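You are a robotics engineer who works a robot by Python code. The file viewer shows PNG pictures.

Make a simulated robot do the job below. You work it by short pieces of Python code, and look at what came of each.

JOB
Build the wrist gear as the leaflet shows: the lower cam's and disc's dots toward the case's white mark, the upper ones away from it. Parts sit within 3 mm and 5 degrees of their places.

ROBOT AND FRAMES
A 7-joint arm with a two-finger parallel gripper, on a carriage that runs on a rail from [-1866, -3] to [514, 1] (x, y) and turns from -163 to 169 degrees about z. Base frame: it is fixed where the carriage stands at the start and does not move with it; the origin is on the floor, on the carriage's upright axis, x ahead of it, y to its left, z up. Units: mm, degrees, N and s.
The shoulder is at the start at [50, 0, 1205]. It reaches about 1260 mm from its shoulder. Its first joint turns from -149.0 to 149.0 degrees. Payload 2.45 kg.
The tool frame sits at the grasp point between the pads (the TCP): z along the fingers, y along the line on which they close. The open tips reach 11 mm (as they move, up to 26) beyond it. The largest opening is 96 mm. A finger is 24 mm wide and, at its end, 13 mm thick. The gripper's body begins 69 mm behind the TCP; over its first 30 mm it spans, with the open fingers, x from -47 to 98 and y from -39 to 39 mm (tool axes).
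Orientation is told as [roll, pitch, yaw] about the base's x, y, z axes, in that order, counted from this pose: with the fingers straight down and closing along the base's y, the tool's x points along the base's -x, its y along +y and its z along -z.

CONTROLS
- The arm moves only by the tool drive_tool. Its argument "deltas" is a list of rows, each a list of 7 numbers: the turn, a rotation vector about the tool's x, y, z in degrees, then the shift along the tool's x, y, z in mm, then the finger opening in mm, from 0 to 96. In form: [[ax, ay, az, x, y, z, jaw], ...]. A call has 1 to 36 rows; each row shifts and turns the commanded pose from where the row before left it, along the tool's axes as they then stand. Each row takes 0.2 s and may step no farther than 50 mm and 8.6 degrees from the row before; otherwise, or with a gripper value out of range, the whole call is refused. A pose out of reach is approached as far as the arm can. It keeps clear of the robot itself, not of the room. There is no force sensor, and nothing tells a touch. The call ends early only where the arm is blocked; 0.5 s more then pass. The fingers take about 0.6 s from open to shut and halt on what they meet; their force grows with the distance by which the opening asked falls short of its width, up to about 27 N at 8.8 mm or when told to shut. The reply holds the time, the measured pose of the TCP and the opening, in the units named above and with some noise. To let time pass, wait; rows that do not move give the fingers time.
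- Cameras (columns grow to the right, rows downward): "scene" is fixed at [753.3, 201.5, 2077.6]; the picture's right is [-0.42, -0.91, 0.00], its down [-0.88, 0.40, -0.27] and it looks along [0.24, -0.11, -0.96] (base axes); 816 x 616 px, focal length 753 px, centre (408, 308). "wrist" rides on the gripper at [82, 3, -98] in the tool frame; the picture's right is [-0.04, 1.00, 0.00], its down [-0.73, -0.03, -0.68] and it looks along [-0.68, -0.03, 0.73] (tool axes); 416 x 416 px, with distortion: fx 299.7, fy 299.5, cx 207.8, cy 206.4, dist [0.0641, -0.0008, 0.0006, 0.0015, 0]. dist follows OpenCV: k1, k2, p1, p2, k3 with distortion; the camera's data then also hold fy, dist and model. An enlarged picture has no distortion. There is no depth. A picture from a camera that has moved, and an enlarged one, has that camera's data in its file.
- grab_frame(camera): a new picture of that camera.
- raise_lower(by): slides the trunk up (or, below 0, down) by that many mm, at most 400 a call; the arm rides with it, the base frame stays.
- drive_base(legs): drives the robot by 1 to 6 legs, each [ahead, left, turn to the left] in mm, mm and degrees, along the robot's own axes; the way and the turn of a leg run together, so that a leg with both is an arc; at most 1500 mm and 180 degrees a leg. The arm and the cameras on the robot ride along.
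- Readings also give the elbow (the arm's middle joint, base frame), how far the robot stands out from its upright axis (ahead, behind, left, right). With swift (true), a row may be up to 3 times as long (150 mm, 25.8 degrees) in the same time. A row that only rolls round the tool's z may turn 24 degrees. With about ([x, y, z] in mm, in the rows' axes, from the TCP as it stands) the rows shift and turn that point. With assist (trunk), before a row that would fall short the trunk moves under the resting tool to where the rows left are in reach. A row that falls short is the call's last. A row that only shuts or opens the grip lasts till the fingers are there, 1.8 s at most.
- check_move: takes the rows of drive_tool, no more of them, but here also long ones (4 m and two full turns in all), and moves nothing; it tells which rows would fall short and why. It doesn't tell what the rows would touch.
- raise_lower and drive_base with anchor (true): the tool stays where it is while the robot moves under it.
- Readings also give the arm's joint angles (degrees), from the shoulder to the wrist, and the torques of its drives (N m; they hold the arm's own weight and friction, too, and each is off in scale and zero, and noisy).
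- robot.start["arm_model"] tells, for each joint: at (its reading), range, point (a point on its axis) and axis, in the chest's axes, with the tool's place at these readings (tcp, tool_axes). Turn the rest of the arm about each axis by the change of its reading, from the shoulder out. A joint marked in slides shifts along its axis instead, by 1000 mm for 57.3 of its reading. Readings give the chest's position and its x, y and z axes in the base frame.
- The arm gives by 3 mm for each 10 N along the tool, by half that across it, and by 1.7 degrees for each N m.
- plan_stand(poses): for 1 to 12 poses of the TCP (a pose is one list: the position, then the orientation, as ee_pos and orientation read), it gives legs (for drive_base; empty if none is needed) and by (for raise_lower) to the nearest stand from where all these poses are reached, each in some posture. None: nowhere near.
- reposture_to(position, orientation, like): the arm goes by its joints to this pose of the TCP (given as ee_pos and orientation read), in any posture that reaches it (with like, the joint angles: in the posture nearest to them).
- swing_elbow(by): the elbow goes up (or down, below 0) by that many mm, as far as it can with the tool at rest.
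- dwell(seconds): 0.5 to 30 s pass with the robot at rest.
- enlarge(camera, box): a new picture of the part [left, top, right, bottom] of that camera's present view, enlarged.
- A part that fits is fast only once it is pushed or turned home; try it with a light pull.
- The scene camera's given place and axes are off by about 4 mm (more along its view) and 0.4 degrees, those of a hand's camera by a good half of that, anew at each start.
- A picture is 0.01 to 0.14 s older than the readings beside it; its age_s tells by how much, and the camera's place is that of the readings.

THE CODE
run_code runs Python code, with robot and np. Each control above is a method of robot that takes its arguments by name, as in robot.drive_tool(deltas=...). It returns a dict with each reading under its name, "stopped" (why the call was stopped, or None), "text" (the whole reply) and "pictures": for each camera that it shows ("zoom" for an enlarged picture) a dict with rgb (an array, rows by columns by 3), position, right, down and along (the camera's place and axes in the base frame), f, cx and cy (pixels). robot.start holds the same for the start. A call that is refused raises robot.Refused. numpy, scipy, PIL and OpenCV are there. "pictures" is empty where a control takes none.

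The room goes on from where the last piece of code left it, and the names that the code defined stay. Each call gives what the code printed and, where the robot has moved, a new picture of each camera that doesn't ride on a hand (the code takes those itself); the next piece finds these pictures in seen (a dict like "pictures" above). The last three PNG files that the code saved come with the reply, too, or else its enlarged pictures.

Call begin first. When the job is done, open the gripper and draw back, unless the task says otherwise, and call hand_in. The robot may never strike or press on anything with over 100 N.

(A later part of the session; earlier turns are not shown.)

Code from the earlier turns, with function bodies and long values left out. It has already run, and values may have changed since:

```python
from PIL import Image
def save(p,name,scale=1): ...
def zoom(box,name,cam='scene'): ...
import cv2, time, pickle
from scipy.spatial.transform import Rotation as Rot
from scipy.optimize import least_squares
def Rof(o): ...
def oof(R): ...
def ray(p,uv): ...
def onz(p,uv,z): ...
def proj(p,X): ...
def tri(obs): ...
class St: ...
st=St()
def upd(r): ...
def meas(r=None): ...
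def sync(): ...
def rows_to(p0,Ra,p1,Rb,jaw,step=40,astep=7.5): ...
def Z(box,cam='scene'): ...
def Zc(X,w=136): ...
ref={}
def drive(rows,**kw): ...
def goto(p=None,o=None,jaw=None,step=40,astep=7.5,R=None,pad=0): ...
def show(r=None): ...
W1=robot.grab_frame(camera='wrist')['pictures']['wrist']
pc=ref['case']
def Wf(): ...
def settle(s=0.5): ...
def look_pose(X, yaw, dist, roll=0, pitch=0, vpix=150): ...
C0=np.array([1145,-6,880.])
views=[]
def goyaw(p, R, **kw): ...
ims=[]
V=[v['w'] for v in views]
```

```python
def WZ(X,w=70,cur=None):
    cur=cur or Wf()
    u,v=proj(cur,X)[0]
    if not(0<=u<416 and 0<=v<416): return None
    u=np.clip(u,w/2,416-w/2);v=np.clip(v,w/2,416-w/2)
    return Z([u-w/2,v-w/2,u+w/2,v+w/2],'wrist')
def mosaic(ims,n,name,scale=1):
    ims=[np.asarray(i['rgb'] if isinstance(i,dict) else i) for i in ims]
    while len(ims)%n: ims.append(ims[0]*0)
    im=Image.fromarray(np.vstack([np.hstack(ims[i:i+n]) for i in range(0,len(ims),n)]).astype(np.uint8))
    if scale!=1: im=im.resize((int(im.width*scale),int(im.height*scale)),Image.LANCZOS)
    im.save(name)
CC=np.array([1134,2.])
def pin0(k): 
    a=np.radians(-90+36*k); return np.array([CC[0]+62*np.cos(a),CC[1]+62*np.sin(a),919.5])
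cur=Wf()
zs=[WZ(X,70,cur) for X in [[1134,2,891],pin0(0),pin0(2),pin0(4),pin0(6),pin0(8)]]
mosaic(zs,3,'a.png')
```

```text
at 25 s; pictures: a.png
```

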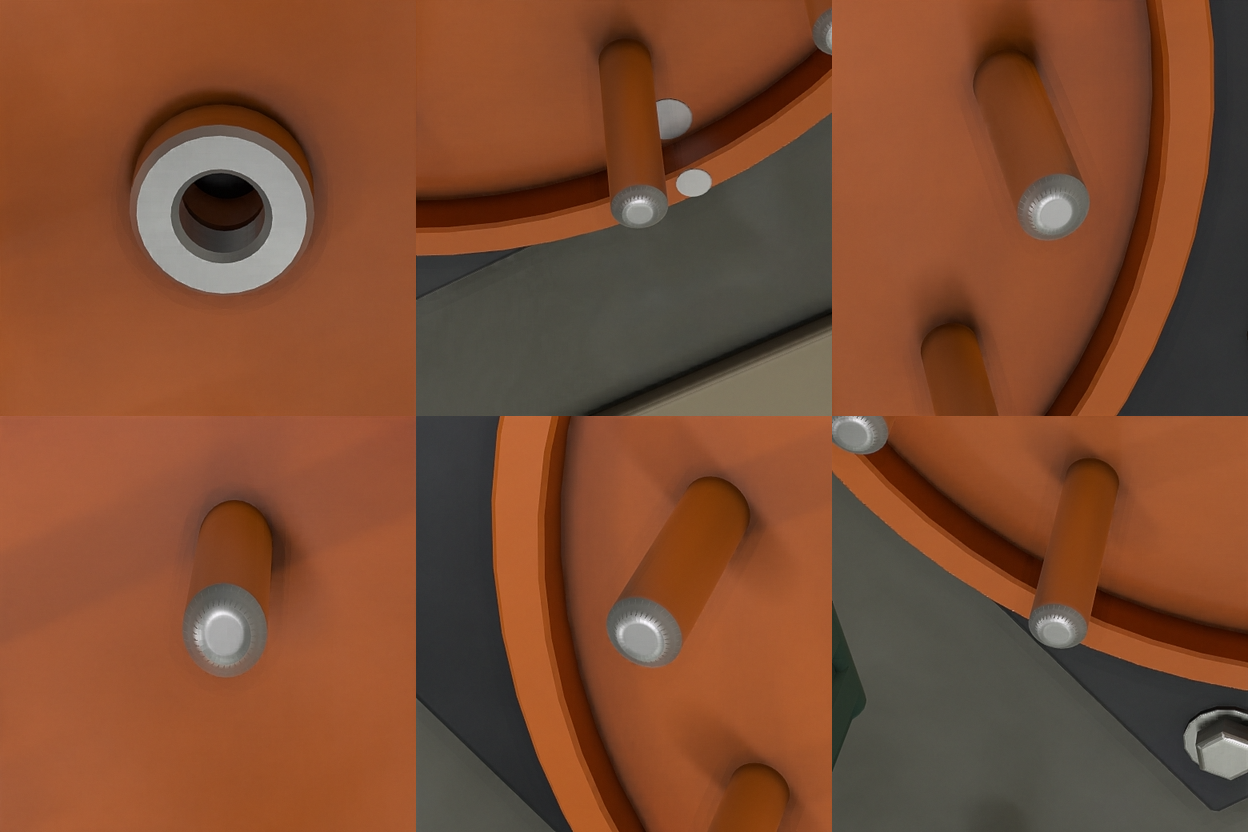

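```python
from scipy.ndimage import map_coordinates, gaussian_filter, gaussian_filter1d
def rays(p,uv):
    uv=np.atleast_2d(np.asarray(uv,float))
    if p.get('dist') is not None and np.any(p['dist']):
        K=np.array([[p['f'],0,p['cx']],[0,p.get('fy',p['f']),p['cy']],[0,0,1]])
        xy=cv2.undistortPoints(uv[:,None,:],K,np.array(p['dist'],float))[:,0]
    else: xy=np.stack([(uv[:,0]-p['cx'])/p['f'],(uv[:,1]-p['cy'])/p.get('fy',p['f'])],1)
    d=xy[:,:1]*np.array(p['right'])+xy[:,1:]*np.array(p['down'])+np.array(p['along'])
    return np.array(p['position'],float),d/np.linalg.norm(d,axis=1,keepdims=True)
def onzs(p,uv,z):
    o,d=rays(p,uv); return o+d*((z-o[2])/d[:,2])[:,None]
def samp(img,uv):
    sh=uv.shape[:-1]; uv=uv.reshape(-1,2)
    if img.ndim==2: return map_coordinates(img,[uv[:,1],uv[:,0]],order=1,cval=np.nan).reshape(sh)
    return np.stack([map_coordinates(img[...,c],[uv[:,1],uv[:,0]],order=1,cval=np.nan) for c in range(img.shape[2])],-1).reshape(*sh,-1)
def f_gray(rgb): return rgb.astype(float).mean(2)
def f_unsat(rgb):
    a=rgb.astype(float); return 255*(a.min(2)+1)/(a.max(2)+1)
def circ_edges(p,c,r,win,feat=f_gray,sign=-1,n=72,arc=None):
    img=gaussian_filter(feat(p['rgb']),0.7) 
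    a=np.linspace(0,2*np.pi,n,endpoint=False) if arc is None else np.radians(np.linspace(arc[0],arc[1],n))
    rr=np.arange(max(r-win,0.05),r+win,0.04)
    X=np.stack([c[0]+np.outer(np.cos(a),rr),c[1]+np.outer(np.sin(a),rr),np.full((n,len(rr)),c[2])],-1)
    uv=proj(p,X.reshape(-1,3)).reshape(n,-1,2); s=samp(img,uv)
    g=gaussian_filter1d(s,2,axis=1,order=1); g=np.abs(g) if sign==0 else g*sign
    g=np.nan_to_num(g,nan=-1e9); j=g.argmax(1); ok=(j>0)&(j<len(rr)-1)&(g.max(1)>0.15)
    return uv[np.arange(n),j][ok],X[np.arange(n),j][ok]
def fit_circ(P,c,r,fixr=False,fs=0.1):
    f=lambda x: np.hypot(P[:,0]-x[0],P[:,1]-x[1])-(r if fixr else x[2])
    x=least_squares(f,[c[0],c[1],r],loss='soft_l1',f_scale=0.3).x
    x=least_squares(f,x,loss='cauchy',f_scale=fs).x
    e=f(x); return x,float(np.mean(np.abs(e)<0.2))
def find_circ(p,c,r,wins=(2,0.8,0.4),fixr=False,**kw):
    c=np.array(c,float);q=0
    for w in wins:
        uv,P=circ_edges(p,c,r,w,**kw)
        if len(P)<10: return None
        x,q=fit_circ(P,c,r,fixr); c[:2]=x[:2]; r=r if fixr else x[2]
    return c,r,q*len(P)/kw.get('n',72),uv
def blob(p,X,mask,rad):
    n,lab,stt,cen=cv2.connectedComponentsWithStats(mask.astype(np.uint8))
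    u=proj(p,X)[0]; s=p['f']/np.linalg.norm(np.array(X)-p['position'])
    best=None
    for i in range(1,n):
        if stt[i,4]<0.3*np.pi*(rad*s)**2 or stt[i,4]>3*np.pi*(rad*s)**2: continue
        d=np.linalg.norm(cen[i]-u)
        if d<6*s and(best is None or d<best[0]): best=(d,cen[i])
    return None if best is None else best[1]
feats={'brg':([1134,2,891],10.,f_gray),'dot':([1134.4,-80.3,894],2.5,f_unsat)}
for k in range(10): feats['p%d'%k]=(pin0(k)-[0,0,1.5],4.,f_unsat)
def calview():
    settle(); cur=Wf(); v=dict(w=cur,r=st.last,z={})
    for k,(X,r,f) in feats.items():
        u=proj(cur,X)[0]
        if 12<u[0]<404 and 12<u[1]<310: v['z'][k]=WZ(X,70,cur)
    return v
cal=[]
t=time.time()
for yaw,dist,vp,ro,pi in [(-120,250,130,0,0),(-160,190,130,0,0),(-90,180,150,0,0),(-45,250,130,0,0),(0,180,130,0,0),(0,260,150,0,-20)]:
    p,R=look_pose([1134,2,895],yaw,dist,ro,pi,vp); assert p[2]>950,p
    goyaw(p,R); cal.append(calview()); show()
print(time.time()-t)
mosaic([v['w'] for v in cal],3,'a.png')
```

```text
t 26.1 pos [1154.7, 35.5, 1015.9] ori [-0.1, 0.0, -119.8] open 96.3 | cmd [1155.23   33.89 1016.12] [   0.    0. -120.]
t 28.4 pos [1142.7, 6.3, 964.1] ori [-0.2, -0.2, -160.1] open 96.3 | cmd [1143.2     4.14  963.53] [   0.    0. -160.]
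Traceback (most recent call last):
  File "code14", line 61, in <module>
    p,R=look_pose([1134,2,895],yaw,dist,ro,pi,vp); assert p[2]>950,p
                                                          ^^^^^^^^
AssertionError: [1135.33   16.41  948.94]
at 28 s; pictures: scene, 110_zoom.png, 111_zoom.png, 112_zoom.png
```

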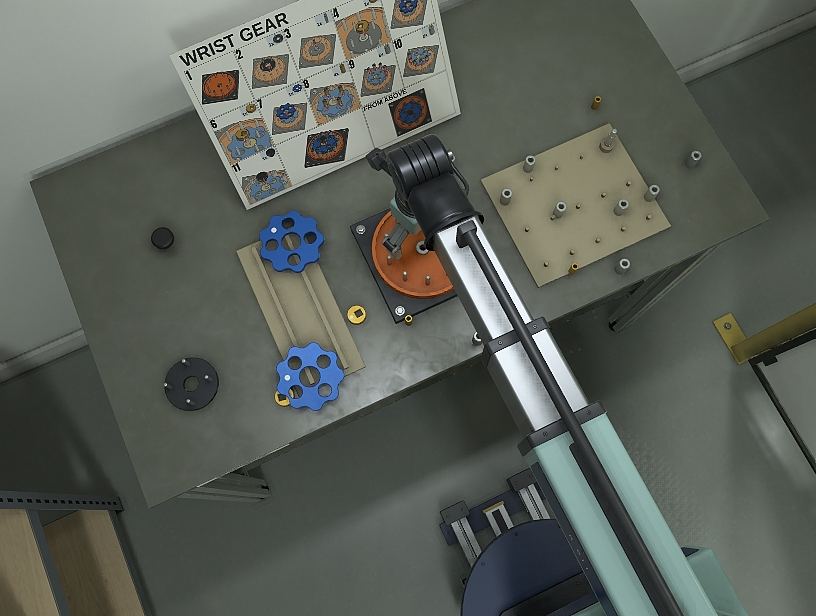

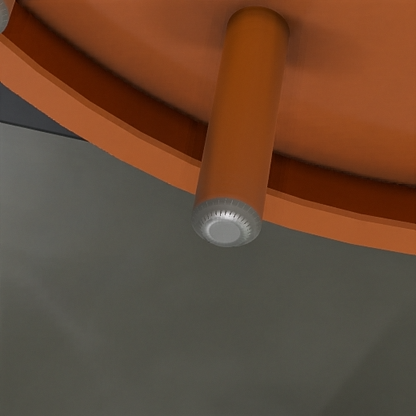

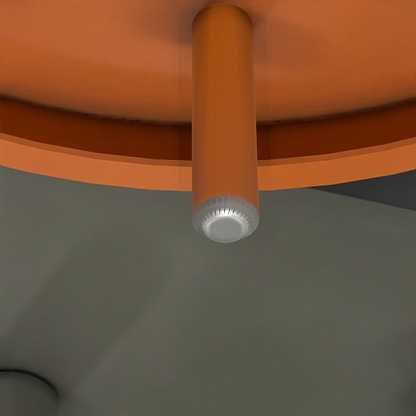

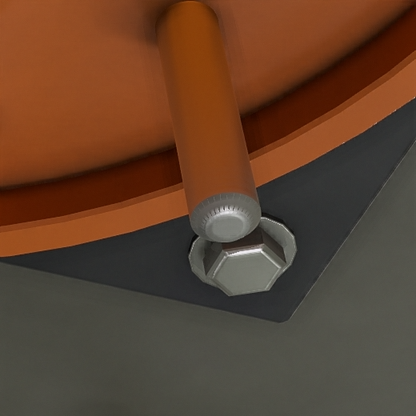

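```python
for yaw,dist,vp,ro,pi in [(-90,190,120,0,0),(-45,250,130,0,0),(0,190,120,0,0),(0,260,150,0,-20),(0,250,150,0,20),(0,250,130,20,0),(0,250,130,-20,0),(45,190,120,0,0),(90,250,130,0,0),(125,190,120,0,0),(160,250,130,0,0)]:
    p,R=look_pose([1134,2,895],yaw,dist,ro,pi,vp)
    if p[2]<960: print('skip',yaw,p); continue
    goyaw(p,R); cal.append(calview()); show()
mosaic([v['w'] for v in cal],5,'a.png',0.7)
```

```text
t 31.3 pos [1135.3, 9.7, 965.6] ori [0.0, -0.1, -90.0] open 96.3 | cmd [1134.92    6.16  966.3 ] [  0.   0. -90.]
t 33.4 pos [1107.7, 33.3, 1015.8] ori [0.3, 0.2, -45.0] open 96.3 | cmd [1108.69   30.76 1016.12] [  0.   0. -45.]
t 35.9 pos [1129.3, 6.0, 965.6] ori [0.1, -0.2, -0.1] open 96.3 | cmd [1129.84    2.92  966.3 ] [0. 0. 0.]
t 37.5 pos [1037.5, 7.7, 989.8] ori [0.3, -20.1, 0.0] open 96.3 | cmd [1038.65    5.25  989.56] [  0. -20.   0.]
t 39.7 pos [1123.0, 7.0, 1019.2] ori [0.0, 20.1, 0.0] open 96.3 | cmd [1123.89    5.01 1018.97] [ 0. 20.  0.]
t 41.5 pos [1094.9, -35.1, 1010.0] ori [20.2, 0.2, 0.0] open 96.3 | cmd [1095.77  -37.13 1009.65] [20.  0.  0.]
t 43.7 pos [1095.2, 48.5, 1007.5] ori [-19.9, 0.1, 0.0] open 96.3 | cmd [1095.77   45.72 1007.98] [-20.   0.   0.]
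t 46.1 pos [1129.5, 2.4, 964.8] ori [0.1, -0.3, 44.9] open 96.3 | cmd [1130.41   -0.29  966.3 ] [ 0.  0. 45.]
t 48.2 pos [1131.9, -33.8, 1016.2] ori [0.2, -0.5, 90.0] open 96.3 | cmd [1131.56  -36.23 1016.12] [ 0.  0. 90.]
t 50.3 pos [1135.8, 0.2, 966.3] ori [0.0, -0.2, 125.1] open 96.3 | cmd [1135.64   -1.93  966.3 ] [  0.   0. 125.]
t 52.2 pos [1168.2, -10.8, 1016.0] ori [0.1, -0.1, 160.0] open 96.3 | cmd [1169.09  -13.37 1016.12] [  0.   0. 160.]
at 52 s; pictures: scene, a.png
```

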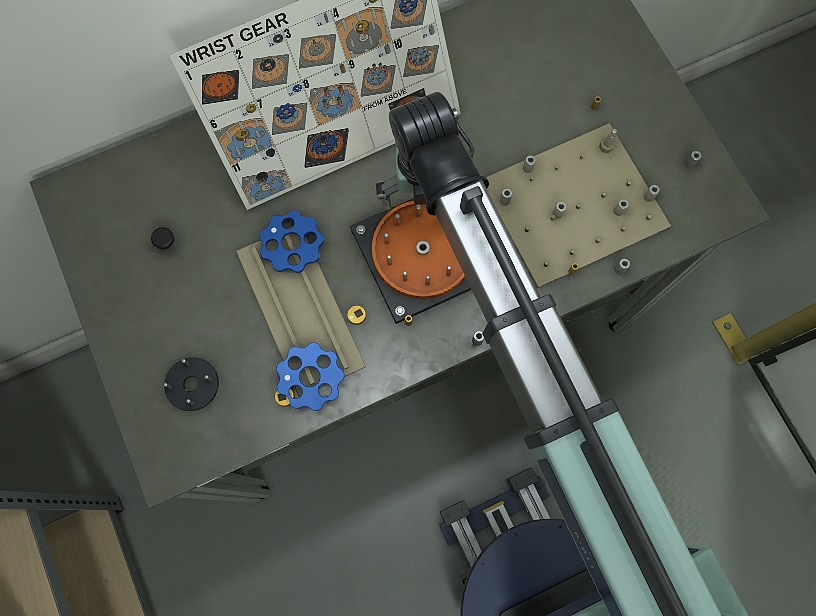

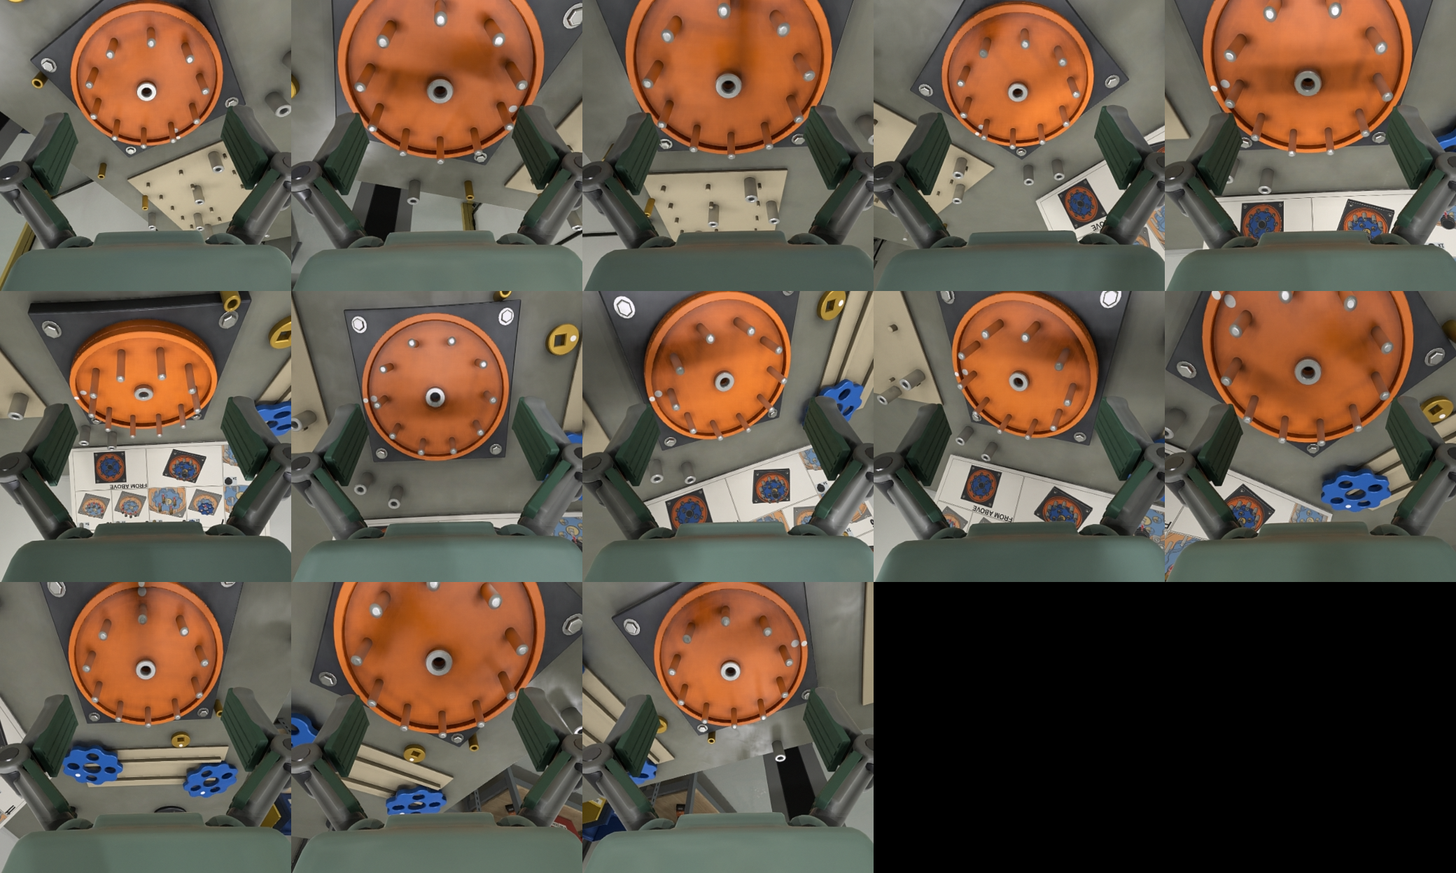

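```python
def hough(p,c,r,rng=4,feat=f_gray,sign=-1,stp=0.25,d=0.3):
    img=gaussian_filter(feat(p['rgb']),1.0)
    g=np.arange(-rng,rng+1e-6,stp); gx,gy=np.meshgrid(g,g); a=np.linspace(0,2*np.pi,48,endpoint=False)
    def ring(rr):
        X=np.stack([c[0]+gx.reshape(-1,1)+rr*np.cos(a),c[1]+gy.reshape(-1,1)+rr*np.sin(a),np.full((gx.size,48),c[2])],-1)
        return samp(img,proj(p,X.reshape(-1,3)).reshape(gx.size,48,2))
    df=np.nan_to_num(ring(r+d)-ring(r-d)); df=np.abs(df) if sign==0 else df*sign
    s=(np.sign(df)*np.sqrt(np.abs(df))).mean(1); j=s.argmax()
    return np.array([c[0]+gx.ravel()[j],c[1]+gy.ravel()[j],c[2]])
def draw(p,uvs,col=(0,255,0),im=None):
    im=np.ascontiguousarray(p['rgb']).copy() if im is None else im
    for u in uvs: 
        if np.all(np.isfinite(u)): cv2.circle(im,(int(round(u[0])),int(round(u[1]))),0,col,-1)
    return im
obs=[];dbg=[]
for i,v in enumerate(cal):
    line=''
    for k,p in v['z'].items():
        X,r,f=feats[k]
        if k=='brg': r=10.2
        c=hough(p,X,r,feat=f)
        o=find_circ(p,c,r,wins=(0.7,0.5,0.4),feat=f)
        if o is None: continue
        c,rr,q,uv=o; line+=' %s %.2f/%.2f'%(k,rr,q)
        obs.append((i,k,p,proj(p,c)[0],rr,q))
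        if i in(4,6) : dbg.append(draw(p,uv)[108:308,108:308])
    print(i,line)
mosaic(dbg,8,'a.png')
```

```text
0  brg 10.26/0.40 dot 2.78/1.00 p0 3.97/0.90 p1 3.98/1.00 p2 3.98/1.00 p3 3.98/1.00 p4 3.99/1.00 p5 3.98/1.00 p6 3.98/1.00 p7 4.00/0.99 p8 3.93/0.65 p9 3.65/0.69
1  brg 10.44/0.43 dot 2.51/0.57 p0 3.95/0.94 p1 3.98/1.00 p2 3.99/1.00 p3 3.99/1.00 p4 3.99/1.00 p5 3.99/1.00 p6 3.97/1.00 p7 3.99/0.94 p8 3.99/1.00 p9 3.99/0.83
2  brg 10.38/0.58 dot 2.37/0.68 p0 3.99/0.90 p1 3.97/0.74 p2 3.98/0.97 p3 3.99/1.00 p4 4.00/1.00 p5 4.00/1.00 p6 4.00/1.00 p7 4.00/1.00 p8 3.98/1.00 p9 3.99/0.83
3  brg 11.00/1.00 dot 2.79/1.00 p0 3.96/0.85 p1 4.34/0.64 p2 3.97/0.81 p3 3.96/1.00 p4 3.96/1.00 p5 3.98/1.00 p6 3.97/1.00 p7 3.97/1.00 p8 3.97/1.00 p9 4.01/0.99
4  brg 10.95/0.40 dot 2.76/1.00 p0 3.99/0.99 p1 4.17/0.69 p2 3.98/1.00 p3 3.97/1.00 p4 3.98/0.86 p5 3.98/0.99 p6 3.97/1.00 p7 3.96/1.00 p8 3.97/1.00 p9 3.98/1.00
5  brg 9.94/0.33 dot 2.80/1.00 p0 3.99/0.60 p1 4.05/0.79 p2 4.01/0.76 p3 4.04/0.78 p4 4.04/0.69 p5 4.00/0.75 p6 4.02/0.88 p7 3.99/1.00 p8 4.00/1.00 p9 4.05/0.85
6  brg 10.55/0.71 dot 2.77/0.93 p0 3.97/1.00 p1 4.01/1.00 p2 4.00/1.00 p3 3.99/1.00 p4 4.00/1.00 p5 3.96/1.00 p6 3.94/1.00 p7 3.93/1.00 p8 3.94/1.00 p9 3.95/1.00
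7  brg 10.80/0.39 dot 2.81/1.00 p0 3.99/1.00 p1 4.03/0.97 p2 4.04/0.99 p3 4.04/1.00 p4 4.06/0.94 p5 4.01/0.93 p6 4.02/1.00 p7 4.00/1.00 p8 4.03/1.00 p9 4.02/1.00
8  brg 10.97/1.00 dot 2.78/1.00 p0 3.96/0.90 p1 4.04/0.67 p2 3.97/0.96 p3 3.98/1.00 p4 3.98/1.00 p5 3.93/1.00 p6 3.96/1.00 p7 3.97/1.00 p8 3.96/1.00 p9 3.99/0.99
9  brg 11.08/0.97 p0 4.02/1.00 p1 4.03/0.99 p2 4.01/0.97 p3 4.03/0.97 p4 4.12/0.74 p5 4.02/0.85 p6 4.01/0.97 p7 4.00/1.00 p8 4.01/1.00
10  brg 11.05/1.00 p0 4.00/1.00 p1 4.00/1.00 p2 4.00/1.00 p3 4.00/1.00 p4 4.00/0.75 p5 4.00/0.96 p6 4.09/0.74 p7 3.98/0.97 p8 3.98/1.00 p9 3.97/1.00
11  brg 10.27/0.54 p0 3.96/1.00 p2 3.99/1.00 p3 3.99/1.00 p4 3.97/1.00 p5 3.96/0.86 p6 4.17/0.81 p7 3.96/0.78 p8 3.94/0.96 p9 3.97/1.00
12  brg 10.81/0.72 dot 2.75/1.00 p0 3.95/1.00 p1 3.97/1.00 p2 3.97/1.00 p3 3.94/1.00 p4 3.96/1.00 p5 3.96/0.97 p6 4.15/0.78 p7 3.66/0.75 p8 3.90/0.92 p9 3.97/0.97
at 52 s; pictures: a.png
```

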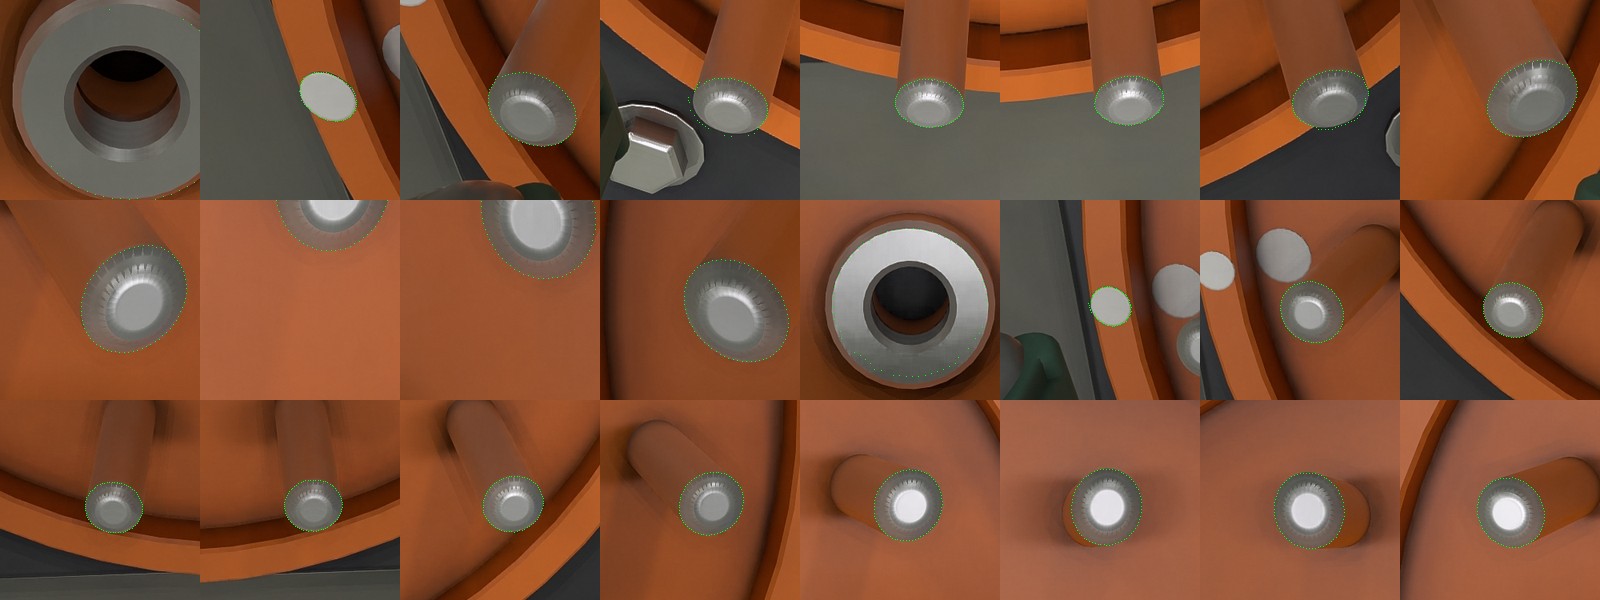

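```python
obs=[o for o in obs if o[1]!='brg']
for i,v in enumerate(cal):
    p=v['z']['brg']; c=hough(p,[1134,2,891],11.,feat=f_gray); c,rr,q,uv=find_circ(p,c,11.,wins=(0.5,0.4,0.3)); obs.append((i,'brg',p,proj(p,c)[0],rr,q)); print(i,c,round(rr,2),q)
good=[o for o in obs if o[5]>0.85]
names=list(feats)
def axes(p): return np.stack([p['right'],p['down'],p['along']],1).astype(float)
def corr(p,d,e=None):
    A=axes(p); q=dict(p); pos=np.array(p['position'])+A@d[:3]; A=A@Rot.from_rotvec(d[3:6],degrees=True).as_matrix()
    if e is not None:
        pos=pos+e[:3]; A=Rot.from_rotvec(e[3:],degrees=True).as_matrix()@A
    q['position']=pos; q['right'],q['down'],q['along']=A.T; return q
def res(x,sp,sa):
    d=x[:6];P=x[6:6+3*len(names)].reshape(-1,3);E=x[6+3*len(names):].reshape(-1,6)
    out=[]
    for i,k,p,uv,rr,q in good:
        out.append((proj(corr(p,d,E[i]),P[names.index(k)])[0]-uv)/0.7)
    return np.concatenate([np.ravel(out),(E[:,:3]/sp).ravel(),(E[:,3:]/sa).ravel(),d[:3]/3,d[3:]/0.4])
x0=np.concatenate([np.zeros(6),np.ravel([feats[k][0] for k in names]),np.zeros(6*len(cal))])
sol=least_squares(res,x0,args=(0.4,0.1),loss='soft_l1')
x=sol.x; DW=x[:6].copy(); P=x[6:6+3*len(names)].reshape(-1,3);E=x[6+3*len(names):].reshape(-1,6)
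print('DW',DW); print('rms px',np.sqrt(np.mean((sol.fun[:2*len(good)]*0.7)**2)))
for k,X in zip(names,P): print(k,X,np.hypot(*(X-P[0])[:2]).round(2),np.degrees(np.arctan2(*(X-P[0])[1::-1])).round(2))
print(E); print(np.sqrt(np.diag(np.linalg.inv(sol.jac.T@sol.jac)))[:9])
```

```text
0 [1133.46    0.28  891.  ] 11.04 1.0
1 [1132.59   -0.04  891.  ] 11.02 0.9722222222222222
2 [1134.55    0.42  891.  ] 11.05 1.0
3 [1135.42    1.86  891.  ] 11.0 1.0
4 [1134.1     4.28  891.  ] 11.45 0.6944444444444444
5 [1135.86    2.61  891.  ] 11.06 0.875
6 [1135.2     3.29  891.  ] 10.99 1.0
7 [1134.93    3.63  891.  ] 11.08 1.0
8 [1132.89    2.46  891.  ] 10.97 1.0
9 [1133.75    3.52  891.  ] 11.08 0.9722222222222222
10 [1131.87    4.36  891.  ] 11.05 1.0
11 [1131.55    1.75  891.  ] 10.97 0.8611111111111112
12 [1132.74    1.33  891.  ] 10.98 1.0
DW [-1.68 -1.16  0.13 -0.04  0.03  0.27]
rms px 0.13954542436640488
brg [1133.41    1.89  891.46] 0.0 0.0
dot [1133.71  -80.92  891.67] 82.81 -89.79
p0 [1133.66  -59.99  917.9 ] 61.88 -89.77
p1 [1169.98  -48.04  917.92] 61.89 -53.78
p2 [1192.33  -17.01  917.9 ] 61.88 -17.79
p3 [1192.2    21.24  917.9 ] 61.89 18.21
p4 [1169.59   52.09  917.91] 61.88 54.22
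p5 [1133.18   63.76  917.9 ] 61.87 90.22
p6 [1096.85   51.8   917.91] 61.87 126.22
p7 [1074.5    20.77  917.92] 61.86 162.23
p8 [1074.66  -17.47  917.91] 61.86 -161.76
p9 [1097.23  -48.32  917.93] 61.89 -125.77
[[ 0.06 -0.26 -0.36  0.   -0.02  0.06]
 [ 0.03  0.17 -0.08  0.    0.02 -0.01]
 [-0.   -0.06 -0.3   0.01 -0.02  0.07]
 [-0.26 -0.11  0.28  0.04 -0.   -0.02]
 [-0.34 -1.53  0.59 -0.01  0.01 -0.03]
 [-0.11  0.02 -0.12  0.05  0.01  0.08]
 [-0.35  0.09  0.42 -0.03  0.09 -0.02]
 [ 0.58  0.31 -0.83 -0.06  0.01 -0.04]
 [ 1.11  0.8   0.23 -0.01 -0.08 -0.01]
 [-0.16  0.5  -0.84  0.   -0.04 -0.03]
 [ 0.4  -0.54 -0.36 -0.09 -0.01  0.03]
 [ 0.27  0.11  0.48  0.05  0.02 -0.01]
 [-0.44 -0.23  0.62 -0.01  0.05 -0.  ]]
[0.35 0.74 1.33 0.04 0.11 0.12 0.19 0.19 0.94]
at 52 s; pictures: none, as the robot has not moved
```

```python
print(st.last['joint angles'])
CASE={k:X.copy() for k,X in zip(names,P)}
CC=np.mean([CASE['p%d'%k] for k in range(10)],0)[:2]; print(CC)
def Wf():
    return corr(robot.grab_frame(camera='wrist')['pictures']['wrist'],DW)
def WZ(X,w=70,cur=None):
    cur=cur or Wf()
    u,v=proj(cur,X)[0]
    if not(0<=u<416 and 0<=v<416): return None
    u=np.clip(u,w/2,416-w/2);v=np.clip(v,w/2,416-w/2)
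    return corr(Z([u-w/2,v-w/2,u+w/2,v+w/2],'wrist'),DW)
def view(X,yaw,dist=230,vp=120,w=140,roll=0,pitch=0,zmin=955):
    p,R=look_pose(X,yaw,dist,roll,pitch,vp); assert p[2]>zmin,p
    goyaw(p,R); settle(); cur=Wf(); return cur,WZ(X,w,cur)
goto([1130,0,1030],90)
PL=[]
for yaw in (90,0,-60):
    PL.append(view([1086,441,865],yaw,240,120,150)); print(st.last['joint angles'])
mosaic([a for a,b in PL]+[b for a,b in PL],3,'a.png')
```

```text
[0.8, 92.2, 6.6, 8.2, 0.0, -92.3, -160.8]
[1133.42    1.88]
[-33.5, 89.4, 7.8, 9.2, 0.0, -89.3, -56.5]
[-36.3, 89.5, 7.8, 9.0, 0.0, -89.5, 36.2]
[-37.0, 89.5, 8.5, 9.7, 0.1, -89.3, 96.9]
at 64 s; pictures: scene, a.png
```

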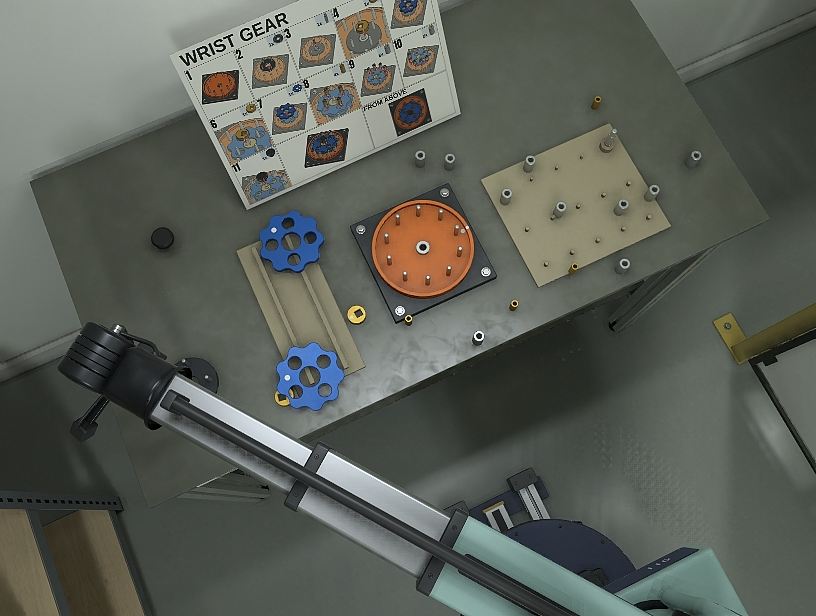

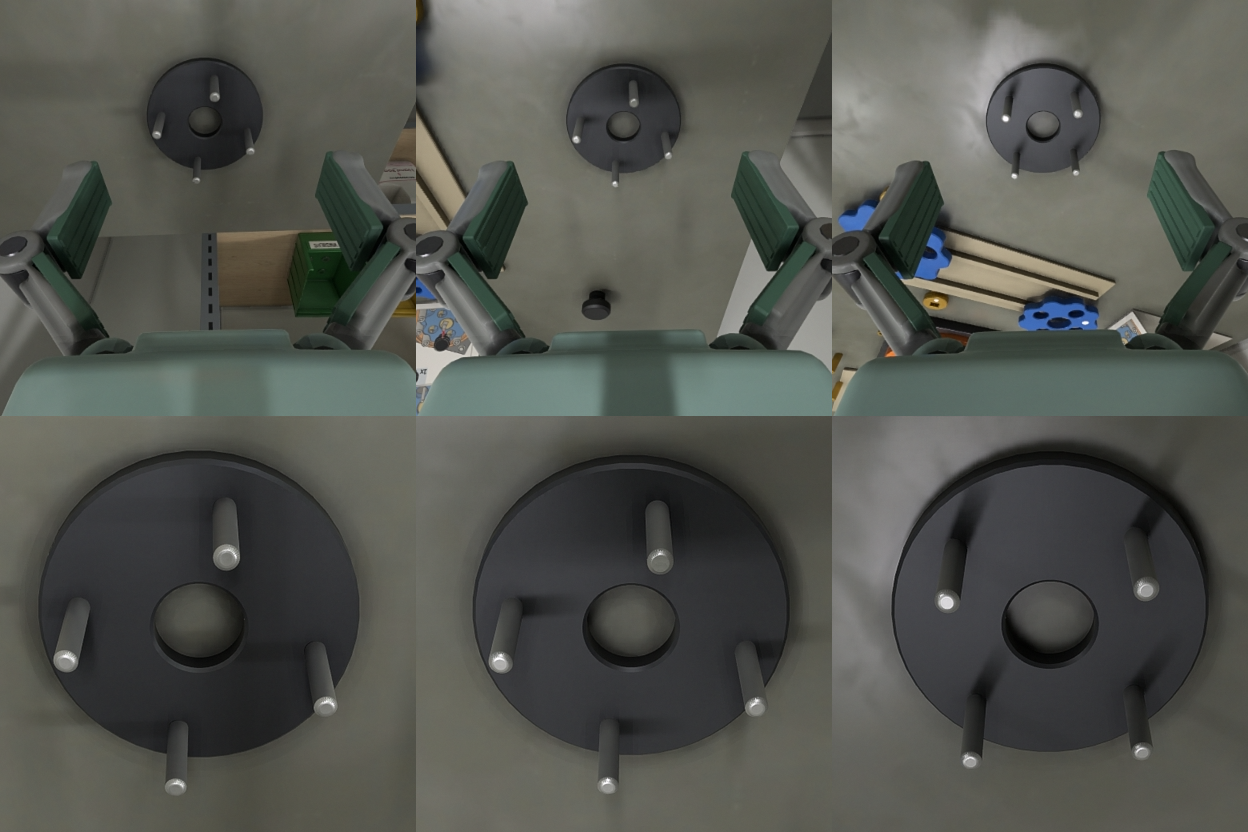

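```python
uvs=[[(227,140),(66,245),(325,289),(176,371)],[(244,145),(85,246),(340,290),(192,369)],[(116,185),(313,173),(139,345),(310,335)]]
zs=[b for a,b in PL]
base=[onz(zs[0],u,895) for u in uvs[0]]
PP=[]
for B in base:
    ob=[]
    for p,us in zip(zs,uvs):
        ob.append((p,min(us,key=lambda u:np.linalg.norm(onz(p,u,895)-B))))
    X,e=tri(ob); PP.append(X); print(X,np.round(e,2))
PP=np.array(PP); pc_=PP.mean(0); print(pc_,np.linalg.norm(PP-pc_,axis=1),np.degrees(np.arctan2(*(PP-pc_).T[1::-1])))
for z in (864,866,868,870,872):
    print(z)
    for p in zs:
        o=find_circ(p,[pc_[0],pc_[1],z],43,wins=(3,1,.6),sign=1,arc=None); print('  ',o[0],round(o[1],2),round(o[2],2))
```

```text
[1080.33  410.18  895.64] [0.19 0.98 0.85]
[1120.3   434.45  895.74] [0.15 0.82 0.71]
[1056.32  450.24  895.09] [0.28 0.93 0.76]
[1096.08  474.38  895.62] [0.26 0.85 0.68]
[1088.26  442.31  895.52] [33.09 33.   32.91 33.01] [-103.87  -13.79  166.06   76.29]
864
   [1088.75  442.92  864.  ] 44.27 0.61
   [1088.4   442.79  864.  ] 44.38 0.67
   [1088.73  442.08  864.  ] 45.36 0.54
866
   [1088.65  441.22  866.  ] 44.39 0.53
   [1087.33  442.83  866.  ] 43.97 0.67
   [1088.28  443.04  866.  ] 44.91 0.49
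868
   [1088.62  440.89  868.  ] 43.44 0.62
   [1086.28  442.88  868.  ] 43.55 0.67
   [1087.72  443.93  868.  ] 44.49 0.43
870
   [1088.55  439.86  870.  ] 43.02 0.61
   [1085.21  442.92  870.  ] 43.14 0.67
   [1087.41  443.88  870.  ] 43.31 0.6
872
   [1088.48  438.82  872.  ] 42.62 0.62
   [1084.36  442.98  872.  ] 42.64 0.61
   [1086.89  444.8   872.  ] 42.9 0.6
at 64 s; pictures: none, as the robot has not moved
```

```python
def ring(c,r,n=120,arc=(0,360)):
    a=np.radians(np.linspace(*arc,n)); return np.stack([c[0]+r*np.cos(a),c[1]+r*np.sin(a),np.full(n,c[2])],1)
def over(p,circs,scale=1,n=90):
    im=np.ascontiguousarray(p['rgb']).copy()
    if scale!=1: im=cv2.resize(im,None,fx=scale,fy=scale,interpolation=cv2.INTER_CUBIC)
    cols=[(0,255,0),(255,0,255),(0,255,255),(255,255,0),(255,0,0),(255,255,255)]
    for i,cc in enumerate(circs):
        X=ring(*cc,n=n) if isinstance(cc,tuple) else np.atleast_2d(cc)
        draw(None,(proj(p,X)+0.5)*scale-0.5,cols[i%6],im)
    return im
DB=[];DA=[]
for yaw in (-60,0,90):
    DB.append(view([1015,262,875],yaw,240,120,170))
for yaw in (90,0,-70):
    DA.append(view([1240,197,875],yaw,240,120,170))
mosaic([b for a,b in DB]+[b for a,b in DA],3,'a.png')
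```

```text
at 81 s; pictures: scene, a.png
```

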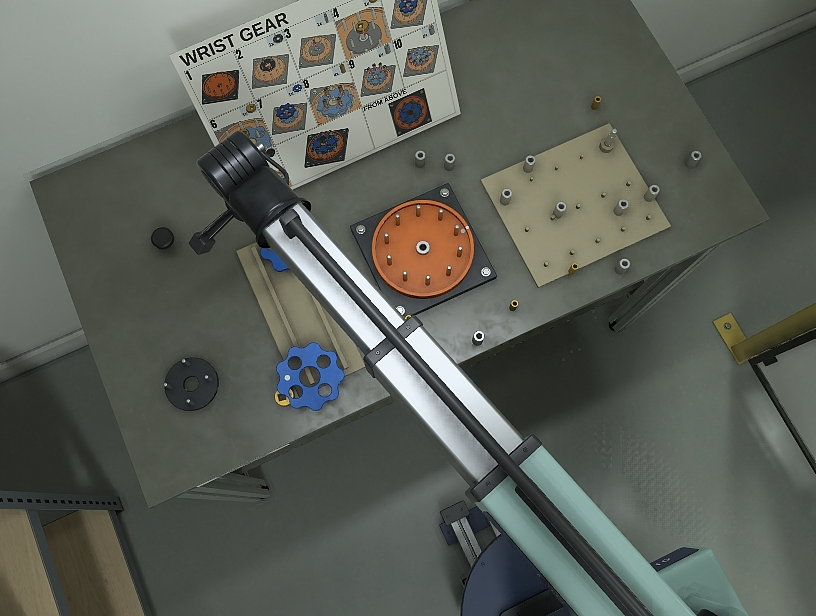

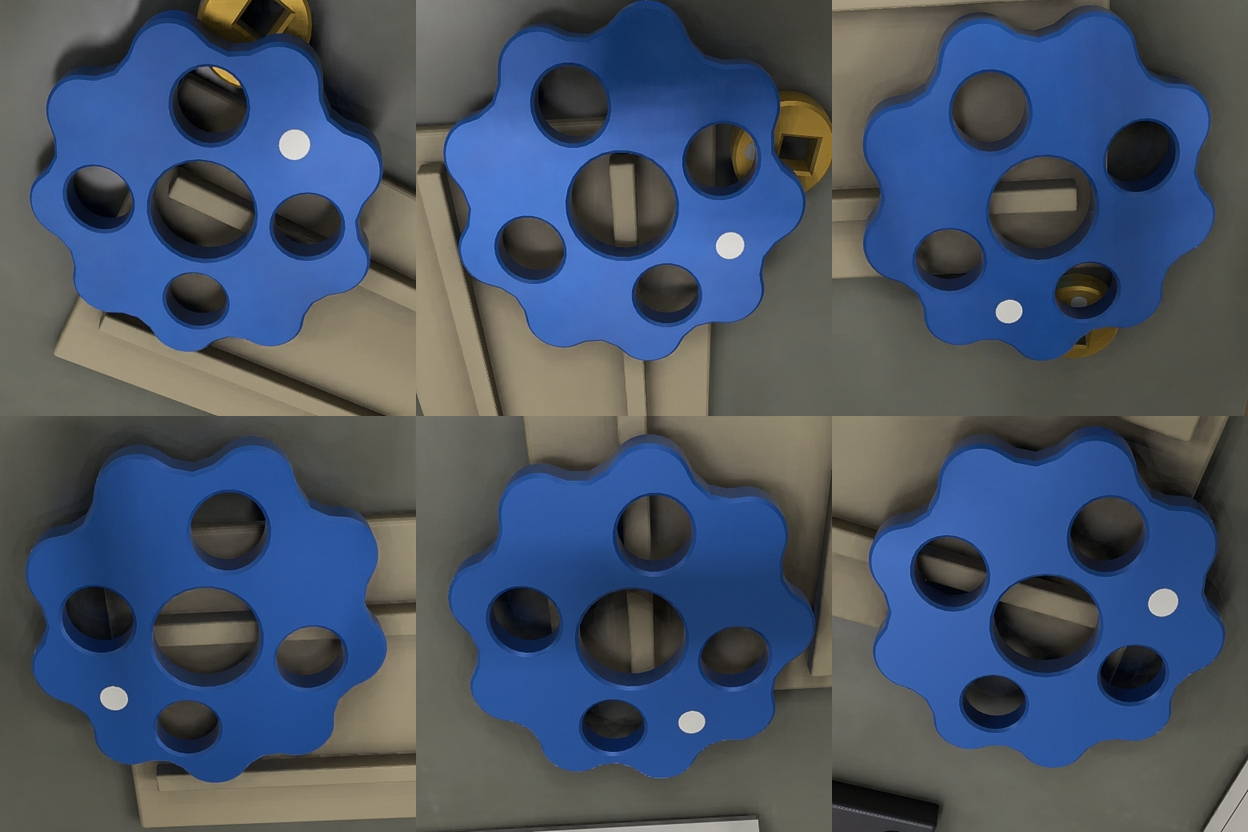

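```python
def multi(zs,uvs,z):
    out=[]
    for u0 in uvs[0]:
        B=onz(zs[0],u0,z); ob=[(p,min(us,key=lambda u:np.linalg.norm(onz(p,u,z)-B))) for p,us in zip(zs,uvs)]
        X,e=tri(ob); out.append(X); print(X,np.round(e,2))
    return np.array(out)
PB=multi([b for a,b in DB],[[(202,210),(294,144),(209,106),(99,198),(308,225),(196,298)],[(206,205),(314,245),(154,104),(306,158),(114,249),(251,295)],[(211,207),(177,311),(158,110),(311,155),(118,259),(256,291)]],880)
PA=multi([b for a,b in DA],[[(206,220),(114,282),(230,115),(98,204),(312,241),(189,311)],[(216,223),(276,306),(238,119),(108,204),(319,241),(198,311)],[(213,208),(331,186),(274,119),(118,156),(301,259),(162,286)]],880)
for Q in (PB,PA):
    u,s,vt=np.linalg.svd(Q-Q.mean(0)); n=vt[2]*np.sign(vt[2,2]); print(n,np.degrees(np.arccos(n[2])),np.linalg.norm(Q-Q[0],axis=1),np.degrees(np.arctan2(*(Q-Q[0]).T[1::-1])))
```

```text
[1013.64  261.23  877.87] [0.41 0.31 0.43]
[1026.24  294.85  883.67] [0.45 0.4  0.55]
[999.92 291.69 878.56] [0.51 0.69 0.37]
[983.41 247.96 873.78] [0.27 0.33 0.35]
[1043.75  274.59  883.86] [0.22 0.3  0.16]
[1027.04  230.86  878.94] [0.51 0.07 0.58]
[1241.28  199.27  881.61] [0.85 1.32 0.78]
[1271.92  218.17  883.99] [0.74 0.97 0.52]
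[1233.25  167.27  882.64] [0.82 0.96 0.59]
[1273.3   191.68  883.15] [0.9  0.95 0.34]
[1209.08  207.14  882.81] [1.06 1.26 0.72]
[1248.65  231.43  882.81] [0.83 1.09 0.57]
[-0.14 -0.07  0.99] 9.18253084089435 [ 0.   36.36 33.41 33.27 33.48 33.22] [   0.     69.46  114.26 -156.29   23.93  -66.19]
[-0.01 -0.01  1.  ] 0.9496078780193292 [ 0.   36.08 33.01 32.94 33.17 33.02] [   0.     31.67 -104.09  -13.34  166.27   77.09]
at 81 s; pictures: none, as the robot has not moved
```

```python
def ortho(p,c,half,res=0.15,Rm=None,grid=10):
    # picture of the plane through c: up = +x, left = +y (as seen from the robot)
    g=np.arange(-half,half+1e-6,res); a,b=np.meshgrid(g,g)
    L=np.stack([-b,-a,0*a],-1).reshape(-1,3)
    if Rm is not None: L=L@Rm.T
    uv=proj(p,L+np.array(c)).reshape(len(g),len(g),2).astype(np.float32)
    im=cv2.remap(np.ascontiguousarray(p['rgb']),uv[...,0],uv[...,1],cv2.INTER_CUBIC)
    if grid:
        for s in np.arange(-(half//grid)*grid,half+1e-6,grid):
            for t in np.arange(-(half//grid)*grid,half+1e-6,grid):
                cv2.drawMarker(im,(int(round((s+half)/res)),int(round((t+half)/res))),(255,0,0) if s==0 and t==0 else (0,255,0),cv2.MARKER_CROSS,7 if s==0 and t==0 else 3,1)
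    return im
cA=np.array([1241.1,199.3,882.9])
mosaic([ortho(b,cA,62,0.2) for a,b in DA[:2]],2,'a.png')
def f_blue(rgb):
    a=rgb.astype(float); return 255*(a[...,2]-a[...,0])/(a[...,2]+a[...,0]+10)
for a_,p in DA:
    img=gaussian_filter(f_blue(p['rgb']),0.6); an=np.radians(np.arange(0,360,1.)); rr=np.arange(44,62,0.05)
    X=np.stack([cA[0]+np.outer(np.cos(an),rr),cA[1]+np.outer(np.sin(an),rr),np.full((360,len(rr)),cA[2])],-1)
    s=samp(img,proj(p,X.reshape(-1,3)).reshape(360,-1,2)); j=np.nan_to_num(-np.gradient(s,axis=1)).argmax(1); prof=rr[j]
    yaw=np.degrees(np.arctan2(p['along'][1],p['along'][0]))
    idx=(np.arange(-50,51,4)+int(yaw))%360; print(yaw); print(idx); print(prof[idx])
```

```text
87.66980105700247
[ 37  41  45  49  53  57  61  65  69  73  77  81  85  89  93  97 101 105 109 113 117 121 125 129 133 137]
[49.   51.9  54.1  55.25 55.5  54.75 51.75 48.75 48.45 47.45 49.65 51.55 54.   54.9  55.15 54.3  52.6  50.1  48.9  48.   49.   51.15 54.7  55.55 55.6  54.85]
-2.2467998688566633
[308 312 316 320 324 328 332 336 340 344 348 352 356   0   4   8  12  16  20  24  28  32  36  40  44  48]
[50.   49.15 49.9  51.95 55.05 56.45 56.95 56.6  55.2  44.5  44.6  44.   50.05 52.5  55.1  56.65 57.4  56.35 54.3  51.15 49.7  49.3  50.3  53.45 55.55 56.7 ]
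-72.16912689762664
[238 242 246 250 254 258 262 266 270 274 278 282 286 290 294 298 302 306 310 314 318 322 326 330 334 338]
[50.15 53.1  54.8  55.5  55.   53.65 50.75 49.05 47.5  47.95 49.4  52.55 54.3  55.2  55.05 54.05 51.6  48.95 47.85 48.05 48.9  52.55 54.55 55.35 55.25 54.4 ]
at 81 s; pictures: a.png
```

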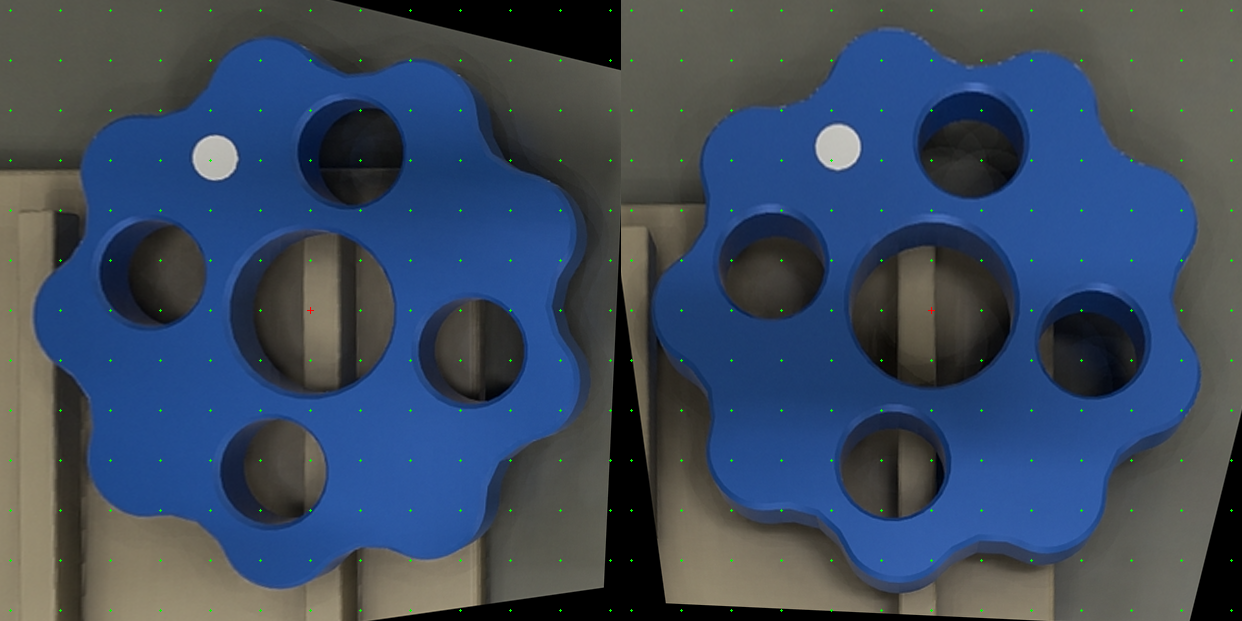

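```python
goyaw(np.array([1200,420,1020.]),Rof([0,0,0]))
FI={}
for j in (96,82,60,40,20,0):
    goto(jaw=j,pad=3); settle(); FI[j]=(Wf(),corr(Z([0,100,208,308],'wrist'),DW),corr(Z([208,100,416,308],'wrist'),DW),corr(Z([104,80,312,288],'wrist'),DW),st.last); print(j,st.last['opening'])
mosaic([FI[j][0] for j in FI],3,'a.png')
mosaic([FI[96][1],FI[96][2],FI[82][1],FI[82][2]],2,'b.png',1.5)
mosaic([FI[j][3] for j in (60,40,20,0)],2,'c.png',1.5)
```

```text
96 96.3
82 82.2
60 59.9
40 40.1
20 20.2
0 0.4
at 93 s; pictures: scene, a.png, b.png, c.png
```

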